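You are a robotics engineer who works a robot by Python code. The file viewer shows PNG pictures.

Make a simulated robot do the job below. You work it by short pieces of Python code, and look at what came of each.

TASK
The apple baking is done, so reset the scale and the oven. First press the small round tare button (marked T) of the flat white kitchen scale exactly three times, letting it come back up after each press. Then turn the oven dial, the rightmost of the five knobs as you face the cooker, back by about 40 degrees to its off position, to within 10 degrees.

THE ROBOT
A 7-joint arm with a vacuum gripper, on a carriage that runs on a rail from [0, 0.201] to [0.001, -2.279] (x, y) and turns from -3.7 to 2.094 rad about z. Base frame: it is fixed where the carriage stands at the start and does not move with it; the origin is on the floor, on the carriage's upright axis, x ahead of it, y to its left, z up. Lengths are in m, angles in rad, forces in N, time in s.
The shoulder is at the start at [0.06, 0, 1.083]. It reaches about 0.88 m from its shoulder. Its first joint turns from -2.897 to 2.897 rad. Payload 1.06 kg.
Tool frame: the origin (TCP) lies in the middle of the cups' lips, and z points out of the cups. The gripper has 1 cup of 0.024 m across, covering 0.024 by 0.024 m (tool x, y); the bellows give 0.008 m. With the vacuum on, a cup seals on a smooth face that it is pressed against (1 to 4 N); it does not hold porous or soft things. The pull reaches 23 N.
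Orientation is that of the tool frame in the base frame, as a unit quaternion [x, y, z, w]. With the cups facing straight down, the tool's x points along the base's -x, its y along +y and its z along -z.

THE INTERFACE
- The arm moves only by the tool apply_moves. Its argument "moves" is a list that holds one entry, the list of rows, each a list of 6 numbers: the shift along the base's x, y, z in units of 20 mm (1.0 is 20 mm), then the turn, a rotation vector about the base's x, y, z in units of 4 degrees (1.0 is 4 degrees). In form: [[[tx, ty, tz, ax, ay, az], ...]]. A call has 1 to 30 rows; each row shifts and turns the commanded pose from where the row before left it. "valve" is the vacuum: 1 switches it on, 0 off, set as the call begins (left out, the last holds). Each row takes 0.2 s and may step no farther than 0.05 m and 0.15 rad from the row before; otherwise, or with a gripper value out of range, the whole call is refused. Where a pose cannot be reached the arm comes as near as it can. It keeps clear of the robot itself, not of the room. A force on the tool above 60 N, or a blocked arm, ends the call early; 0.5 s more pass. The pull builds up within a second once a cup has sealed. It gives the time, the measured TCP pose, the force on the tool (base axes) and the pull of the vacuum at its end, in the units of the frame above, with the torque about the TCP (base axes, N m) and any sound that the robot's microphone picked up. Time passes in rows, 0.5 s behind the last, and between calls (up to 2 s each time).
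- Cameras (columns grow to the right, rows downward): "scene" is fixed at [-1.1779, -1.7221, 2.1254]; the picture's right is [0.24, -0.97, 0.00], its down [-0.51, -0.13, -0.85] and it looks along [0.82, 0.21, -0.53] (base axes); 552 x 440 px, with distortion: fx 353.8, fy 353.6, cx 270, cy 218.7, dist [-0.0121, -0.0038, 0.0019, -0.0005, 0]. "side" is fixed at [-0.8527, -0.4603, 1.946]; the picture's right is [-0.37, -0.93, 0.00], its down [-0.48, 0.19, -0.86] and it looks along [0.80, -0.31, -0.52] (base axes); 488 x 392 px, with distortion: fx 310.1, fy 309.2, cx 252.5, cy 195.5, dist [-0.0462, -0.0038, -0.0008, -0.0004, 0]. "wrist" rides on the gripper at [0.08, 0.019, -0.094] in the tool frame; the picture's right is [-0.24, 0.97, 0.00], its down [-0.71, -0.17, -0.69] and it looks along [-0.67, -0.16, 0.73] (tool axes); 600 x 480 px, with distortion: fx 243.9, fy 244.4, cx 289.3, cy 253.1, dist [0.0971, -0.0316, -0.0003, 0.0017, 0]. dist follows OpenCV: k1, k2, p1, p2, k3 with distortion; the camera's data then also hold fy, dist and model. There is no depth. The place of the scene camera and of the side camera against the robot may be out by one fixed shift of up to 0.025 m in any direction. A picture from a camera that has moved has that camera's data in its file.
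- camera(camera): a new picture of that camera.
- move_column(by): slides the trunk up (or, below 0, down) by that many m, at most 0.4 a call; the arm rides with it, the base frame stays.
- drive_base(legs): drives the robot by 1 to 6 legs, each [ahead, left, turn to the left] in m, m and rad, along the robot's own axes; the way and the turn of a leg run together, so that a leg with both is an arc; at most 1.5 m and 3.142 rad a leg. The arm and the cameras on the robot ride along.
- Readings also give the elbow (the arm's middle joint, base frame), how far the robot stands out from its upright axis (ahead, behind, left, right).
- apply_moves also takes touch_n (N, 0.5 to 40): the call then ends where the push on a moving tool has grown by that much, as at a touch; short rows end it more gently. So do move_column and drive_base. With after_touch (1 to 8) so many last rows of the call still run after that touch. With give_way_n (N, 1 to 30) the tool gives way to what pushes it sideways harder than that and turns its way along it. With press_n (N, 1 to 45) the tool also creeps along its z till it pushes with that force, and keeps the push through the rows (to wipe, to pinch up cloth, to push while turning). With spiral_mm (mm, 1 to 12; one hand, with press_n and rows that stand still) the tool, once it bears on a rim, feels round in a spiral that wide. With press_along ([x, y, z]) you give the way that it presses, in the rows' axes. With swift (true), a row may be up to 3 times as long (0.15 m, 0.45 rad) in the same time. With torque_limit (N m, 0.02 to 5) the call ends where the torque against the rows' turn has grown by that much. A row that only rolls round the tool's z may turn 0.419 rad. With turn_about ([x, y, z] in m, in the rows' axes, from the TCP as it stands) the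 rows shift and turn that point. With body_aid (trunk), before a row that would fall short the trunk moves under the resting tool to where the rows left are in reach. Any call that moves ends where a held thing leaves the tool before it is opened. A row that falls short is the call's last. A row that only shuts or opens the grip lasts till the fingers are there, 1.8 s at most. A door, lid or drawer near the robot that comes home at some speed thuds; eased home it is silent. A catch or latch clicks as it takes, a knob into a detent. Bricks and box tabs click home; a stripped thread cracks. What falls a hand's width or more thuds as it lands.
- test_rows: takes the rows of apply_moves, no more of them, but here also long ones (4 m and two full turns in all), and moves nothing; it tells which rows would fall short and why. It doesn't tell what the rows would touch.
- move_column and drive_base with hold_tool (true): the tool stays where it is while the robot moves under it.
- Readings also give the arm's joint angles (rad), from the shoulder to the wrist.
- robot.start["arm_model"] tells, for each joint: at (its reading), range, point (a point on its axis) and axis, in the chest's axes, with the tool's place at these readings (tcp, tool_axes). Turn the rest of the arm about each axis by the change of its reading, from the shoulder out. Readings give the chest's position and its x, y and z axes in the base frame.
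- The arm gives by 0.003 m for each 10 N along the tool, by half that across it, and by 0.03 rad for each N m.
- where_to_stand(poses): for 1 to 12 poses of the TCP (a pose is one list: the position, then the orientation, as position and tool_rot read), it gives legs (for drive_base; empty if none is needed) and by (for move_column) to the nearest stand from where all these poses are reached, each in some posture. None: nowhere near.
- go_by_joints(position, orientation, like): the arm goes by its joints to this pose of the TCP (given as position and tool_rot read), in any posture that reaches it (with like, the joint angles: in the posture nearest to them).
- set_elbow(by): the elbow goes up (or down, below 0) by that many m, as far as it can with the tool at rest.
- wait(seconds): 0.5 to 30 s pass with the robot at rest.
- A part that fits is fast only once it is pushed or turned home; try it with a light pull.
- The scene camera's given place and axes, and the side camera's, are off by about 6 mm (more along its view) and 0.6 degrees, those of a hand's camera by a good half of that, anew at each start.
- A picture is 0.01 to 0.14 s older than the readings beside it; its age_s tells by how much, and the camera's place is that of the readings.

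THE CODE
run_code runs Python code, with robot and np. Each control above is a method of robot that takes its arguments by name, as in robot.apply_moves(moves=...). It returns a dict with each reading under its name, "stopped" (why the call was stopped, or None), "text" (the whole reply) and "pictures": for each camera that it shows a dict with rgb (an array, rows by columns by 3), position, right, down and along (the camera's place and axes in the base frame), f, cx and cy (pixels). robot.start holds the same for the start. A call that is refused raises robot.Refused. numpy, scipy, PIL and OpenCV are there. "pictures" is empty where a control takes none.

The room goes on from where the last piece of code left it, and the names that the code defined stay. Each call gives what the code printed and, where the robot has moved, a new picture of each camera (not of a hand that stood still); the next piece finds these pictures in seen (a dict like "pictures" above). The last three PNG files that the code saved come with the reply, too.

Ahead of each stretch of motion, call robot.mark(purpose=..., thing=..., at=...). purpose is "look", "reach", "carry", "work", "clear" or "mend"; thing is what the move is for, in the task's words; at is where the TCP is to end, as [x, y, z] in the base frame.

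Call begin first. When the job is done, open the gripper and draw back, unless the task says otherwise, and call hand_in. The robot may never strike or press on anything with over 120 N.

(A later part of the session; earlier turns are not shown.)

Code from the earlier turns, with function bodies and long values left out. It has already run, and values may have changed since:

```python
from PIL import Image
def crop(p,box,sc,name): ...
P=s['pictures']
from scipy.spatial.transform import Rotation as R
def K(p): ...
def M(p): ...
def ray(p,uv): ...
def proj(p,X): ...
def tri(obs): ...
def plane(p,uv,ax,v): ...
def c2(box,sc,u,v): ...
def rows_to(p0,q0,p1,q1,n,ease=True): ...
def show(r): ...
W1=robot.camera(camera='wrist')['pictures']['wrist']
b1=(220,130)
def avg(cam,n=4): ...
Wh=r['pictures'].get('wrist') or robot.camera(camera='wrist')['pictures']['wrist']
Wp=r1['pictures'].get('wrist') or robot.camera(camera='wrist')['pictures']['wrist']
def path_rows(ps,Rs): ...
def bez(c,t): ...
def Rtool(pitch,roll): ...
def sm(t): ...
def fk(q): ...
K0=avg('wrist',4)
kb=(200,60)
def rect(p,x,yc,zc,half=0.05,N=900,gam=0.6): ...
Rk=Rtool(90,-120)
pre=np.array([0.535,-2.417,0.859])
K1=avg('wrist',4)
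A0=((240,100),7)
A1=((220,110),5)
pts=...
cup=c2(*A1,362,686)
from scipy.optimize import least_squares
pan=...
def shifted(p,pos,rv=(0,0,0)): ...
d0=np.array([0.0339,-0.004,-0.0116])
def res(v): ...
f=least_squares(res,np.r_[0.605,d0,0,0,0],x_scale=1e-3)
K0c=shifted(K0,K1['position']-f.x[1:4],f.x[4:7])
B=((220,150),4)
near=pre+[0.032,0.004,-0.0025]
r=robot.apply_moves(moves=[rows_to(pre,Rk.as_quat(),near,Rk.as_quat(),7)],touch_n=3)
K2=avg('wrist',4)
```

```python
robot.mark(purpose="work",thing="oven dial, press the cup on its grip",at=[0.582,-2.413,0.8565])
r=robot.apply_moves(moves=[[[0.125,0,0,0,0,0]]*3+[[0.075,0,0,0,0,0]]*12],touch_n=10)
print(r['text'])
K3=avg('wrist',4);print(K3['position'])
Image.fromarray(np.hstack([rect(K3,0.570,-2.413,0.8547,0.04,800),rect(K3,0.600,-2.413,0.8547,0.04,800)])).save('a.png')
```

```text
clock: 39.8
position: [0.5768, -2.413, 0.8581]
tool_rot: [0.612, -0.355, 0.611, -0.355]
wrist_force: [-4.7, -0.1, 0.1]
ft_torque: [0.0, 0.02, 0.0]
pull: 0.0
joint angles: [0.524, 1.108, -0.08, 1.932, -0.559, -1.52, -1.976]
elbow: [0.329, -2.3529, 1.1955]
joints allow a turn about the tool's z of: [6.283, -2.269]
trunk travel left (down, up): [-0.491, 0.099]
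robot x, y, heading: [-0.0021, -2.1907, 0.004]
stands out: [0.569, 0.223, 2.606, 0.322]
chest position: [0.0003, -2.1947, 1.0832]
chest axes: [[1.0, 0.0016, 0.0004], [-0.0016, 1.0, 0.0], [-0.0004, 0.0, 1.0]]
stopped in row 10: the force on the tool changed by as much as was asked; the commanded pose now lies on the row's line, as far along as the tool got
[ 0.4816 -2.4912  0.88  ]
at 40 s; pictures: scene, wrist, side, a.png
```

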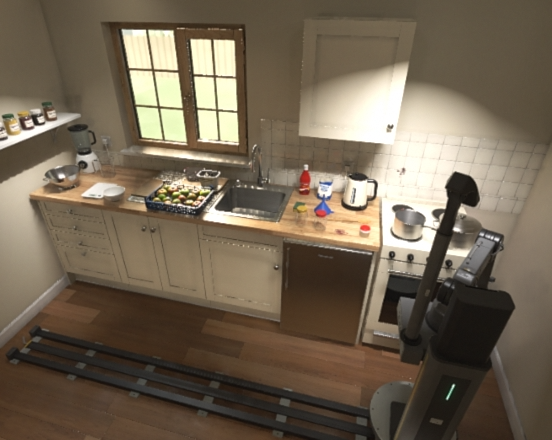

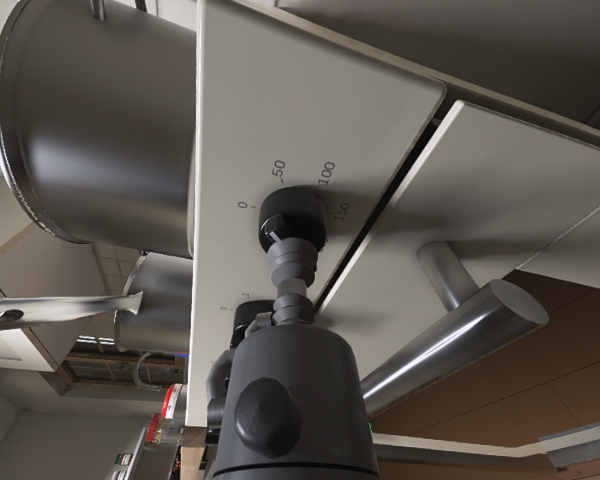

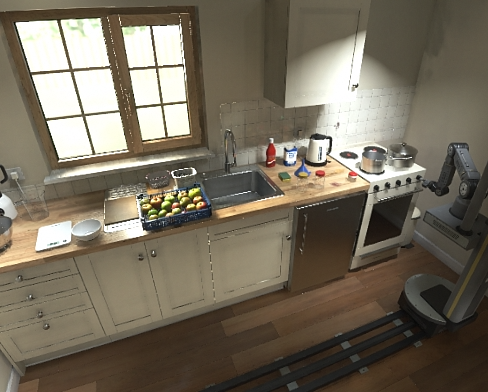

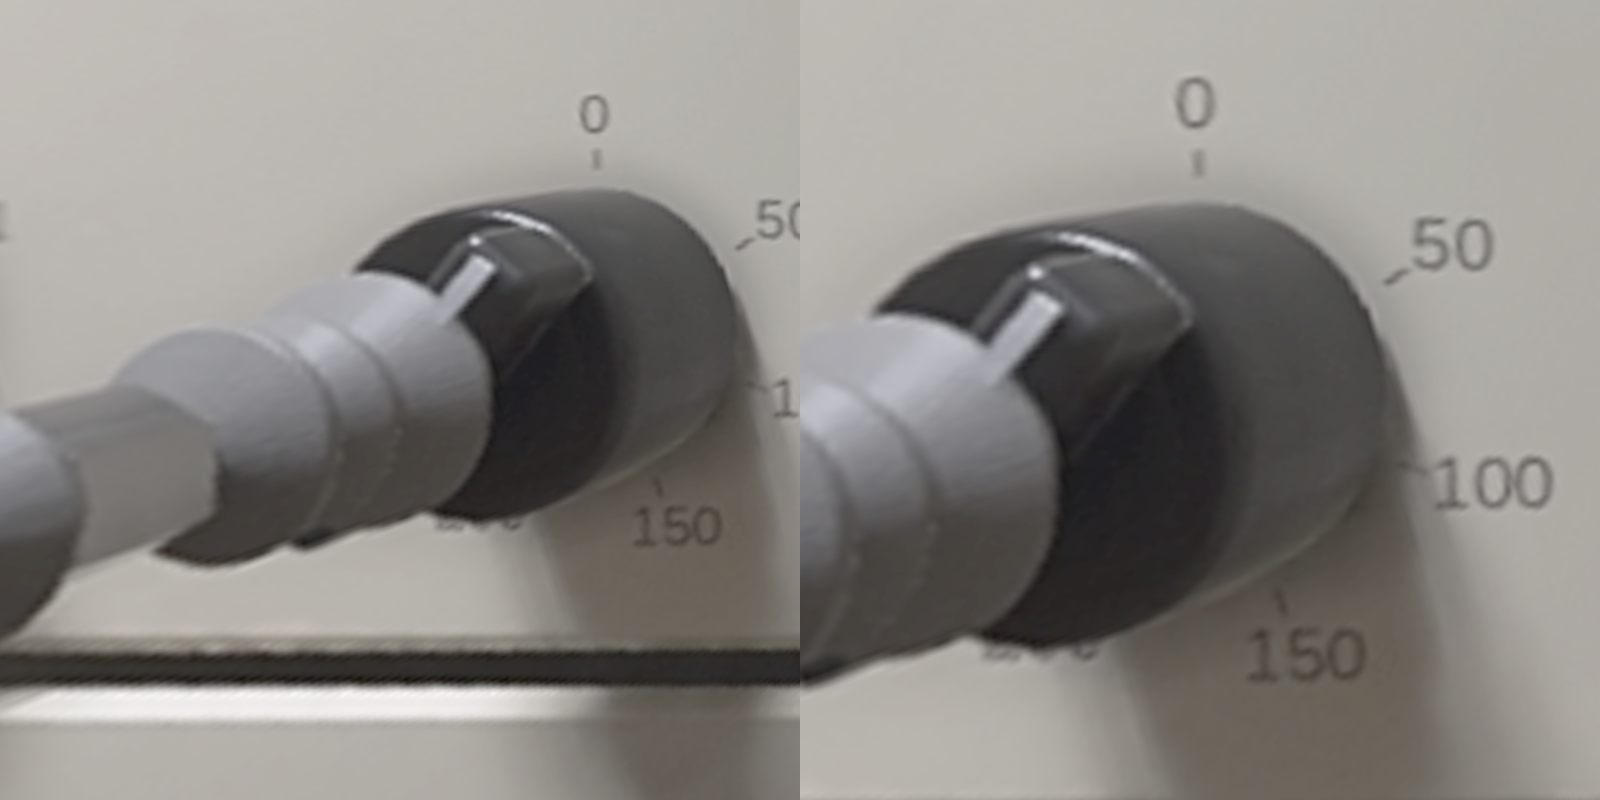

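```python
robot.mark(purpose="work",thing="oven dial, turn back to off",at=[0.578,-2.413,0.857])
rows=[[0,0,0,0,0,0]]*3+[[0,0,0,-40/4/14,0,0]]*14
r=robot.apply_moves(moves=[rows],press_n=14,torque_limit=0.3)
print(r['text'])
print('rolled',np.degrees((R.from_quat(r['tool_rot'])*Rk.inv()).as_rotvec()))
K4=avg('wrist',4);print(K4['position'])
Image.fromarray(np.hstack([rect(K4,0.568,-2.413,0.8547,0.04,800),rect(K4,0.600,-2.413,0.8547,0.04,800)])).save('a.png')
```

```text
clock: 43.7
position: [0.5789, -2.4126, 0.8541]
tool_rot: [0.698, -0.124, 0.694, -0.125]
wrist_force: [-14.1, 0.2, -1.7]
ft_torque: [0.01, -0.06, -0.01]
pull: 0.1
joint angles: [0.344, 1.14, -0.262, 1.925, -0.442, -1.588, -2.534]
elbow: [0.354, -2.3111, 1.1903]
joints allow a turn about the tool's z of: [6.283, -1.571]
trunk travel left (down, up): [-0.491, 0.099]
robot x, y, heading: [-0.0021, -2.1907, 0.004]
stands out: [0.57, 0.223, 2.606, 0.294]
chest position: [0.0004, -2.1942, 1.0844]
chest axes: [[1.0, 0.0015, 0.001], [-0.0015, 1.0, 0.0], [-0.001, 0.0, 1.0]]
rolled [-39.71635373   0.24507325   0.23696427]
[ 0.484  -2.4588  0.9245]
at 44 s; pictures: scene, wrist, side, a.png
```

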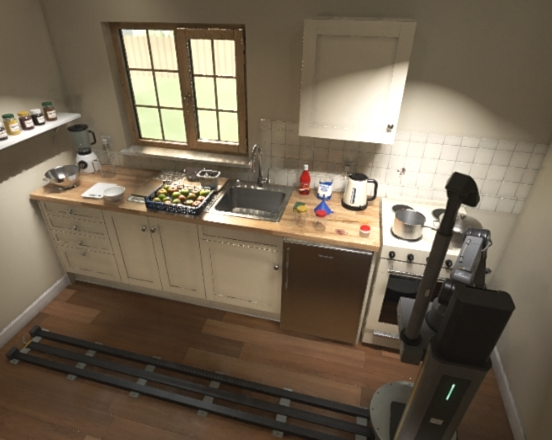

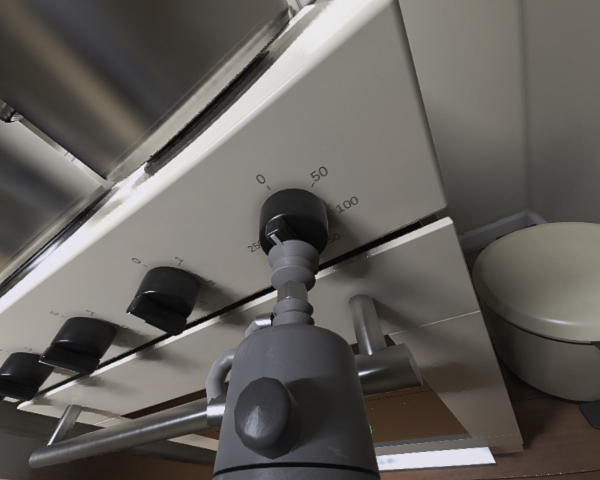

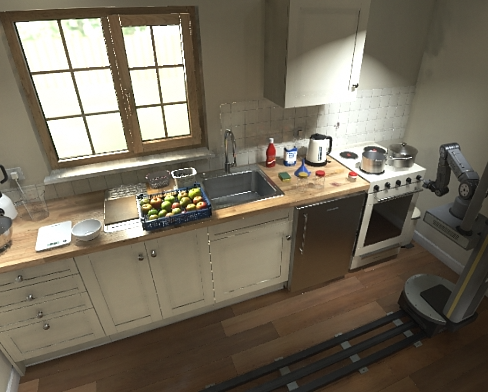

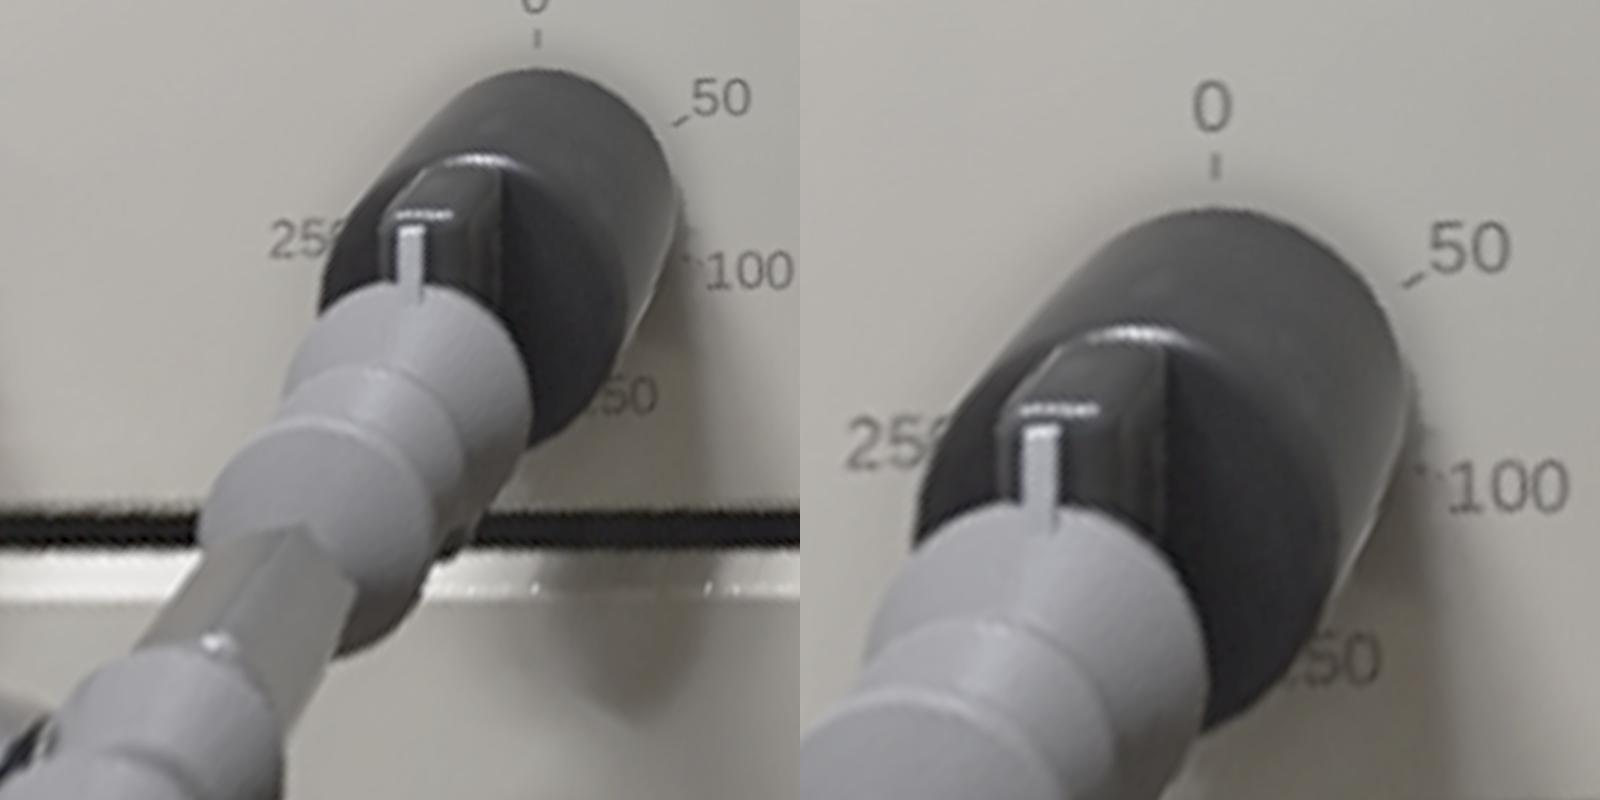

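```python
pa=np.array(r['position']);pb=pa+[-0.125,0,0]
tt=np.linspace(0,1,11);ss=0.5-0.5*np.cos(np.pi*tt)
rows=[[float(-0.125*d/0.02),0,0,0,0,0] for d in np.diff(ss)]
t=robot.test_rows(moves=[rows])['text'];print(t)
if t.startswith('every'):
    robot.mark(purpose="clear",thing="oven dial",at=pb.tolist())
    r=robot.apply_moves(moves=[rows],valve=0)
    print(r['text'])
    K5=avg('wrist',4)
    Image.fromarray(np.hstack([rect(K5,0.569,-2.413,0.8547,0.05,700),rect(K5,0.569,-2.23,0.8547,0.27,700)])).save('a.png')
    S5=avg('side',2)
    Image.fromarray(np.vstack([P['side']['rgb'][120:280],S5['rgb'][120:280]])).resize((1464,960),Image.BICUBIC).save('b.png')
```

```text
every row is in reach
clock: 46.2
position: [0.4585, -2.413, 0.8563]
tool_rot: [0.697, -0.123, 0.695, -0.125]
wrist_force: [0.6, 0.4, 0.5]
ft_torque: [0.03, -0.03, 0.05]
pull: 0.0
joint angles: [0.414, 1.152, -0.361, 2.206, -0.567, -1.906, -2.613]
elbow: [0.3465, -2.3352, 1.1848]
joints allow a turn about the tool's z of: [6.283, -0.524]
trunk travel left (down, up): [-0.49, 0.1]
robot x, y, heading: [-0.0021, -2.1907, 0.004]
stands out: [0.457, 0.223, 2.606, 0.294]
chest position: [0.0006, -2.1951, 1.0837]
chest axes: [[1.0, 0.0016, 0.0], [-0.0016, 1.0, 0.0], [0.0, 0.0, 1.0]]
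at 46 s; pictures: scene, wrist, side, a.png, b.png
```

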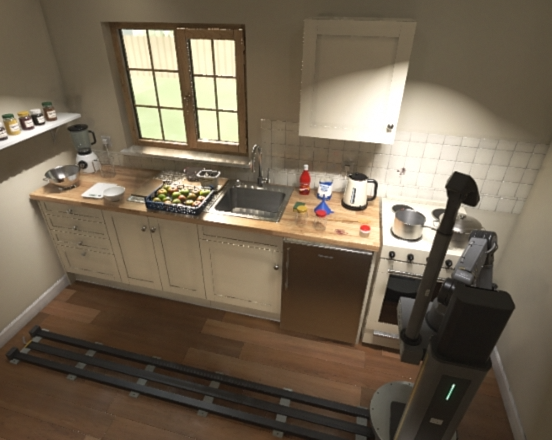

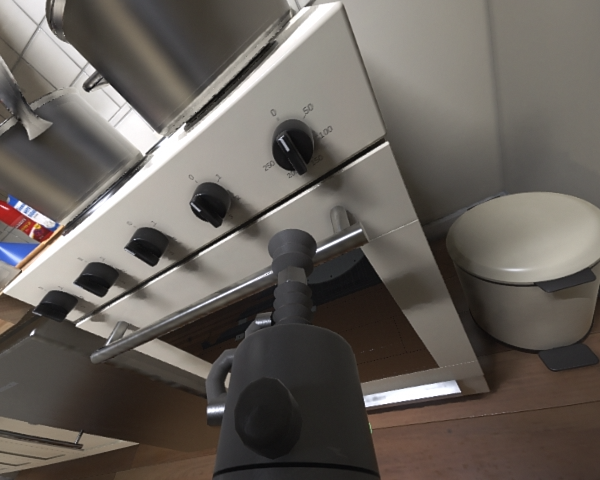

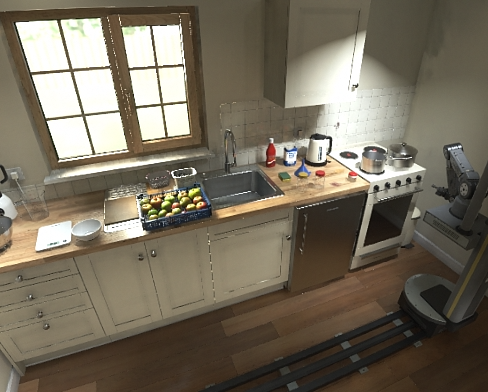

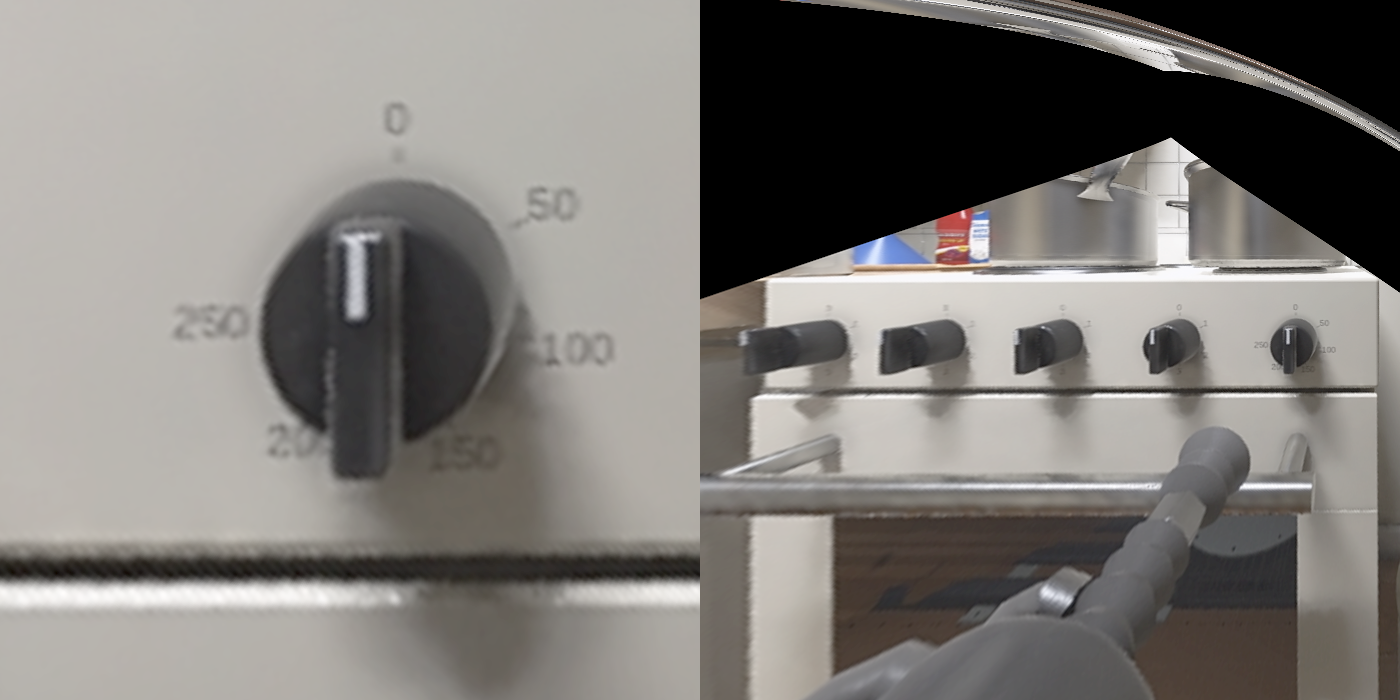

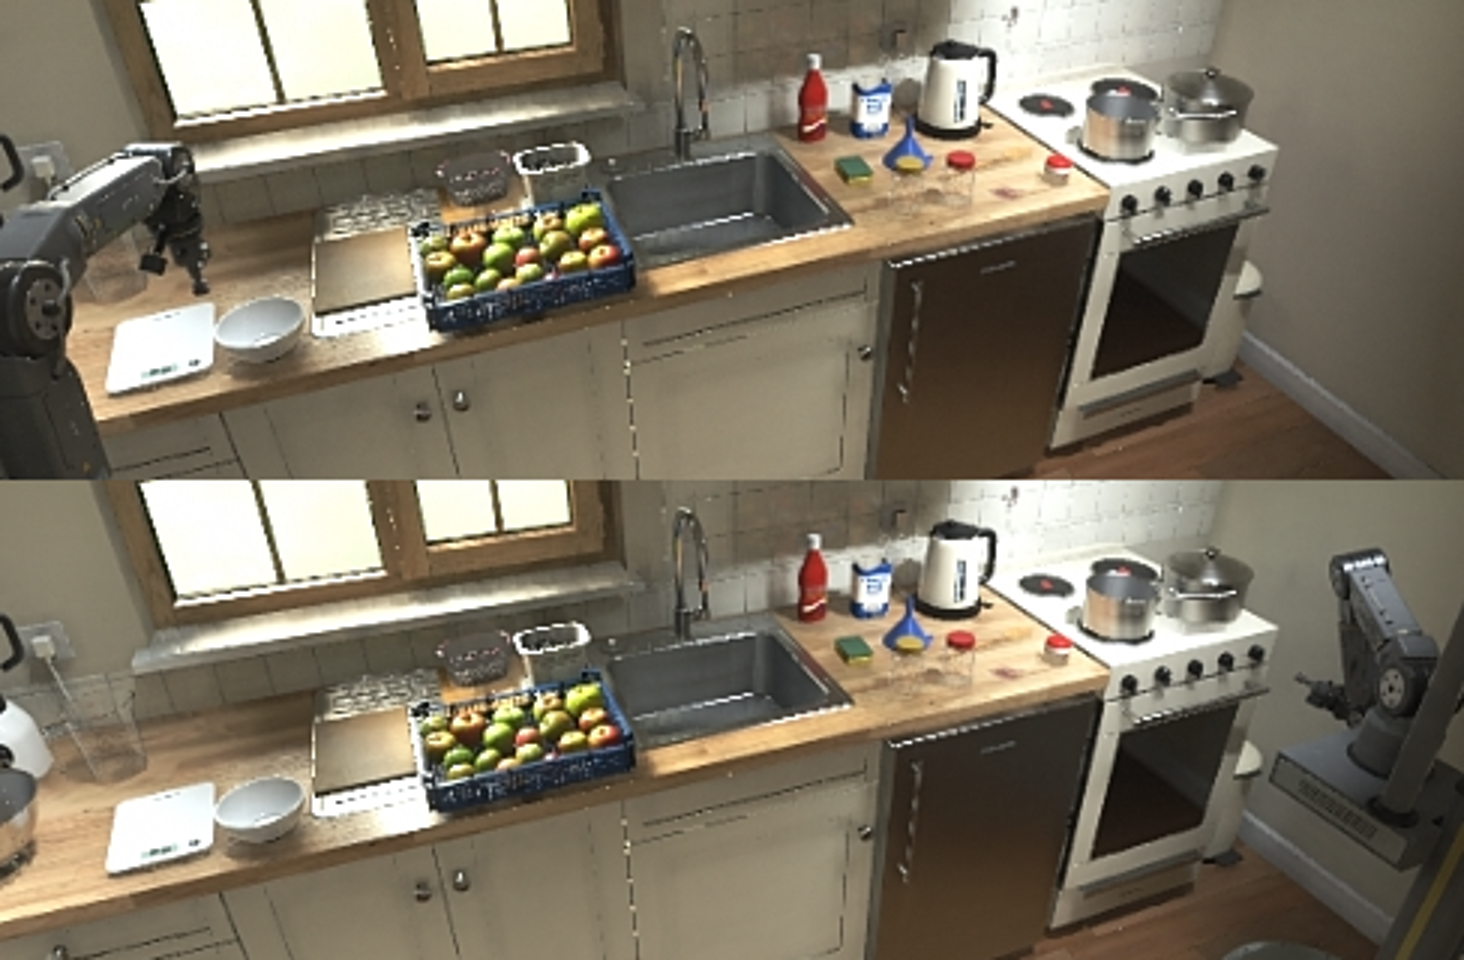

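Request:
hand_in()

```text
Handed in.
```

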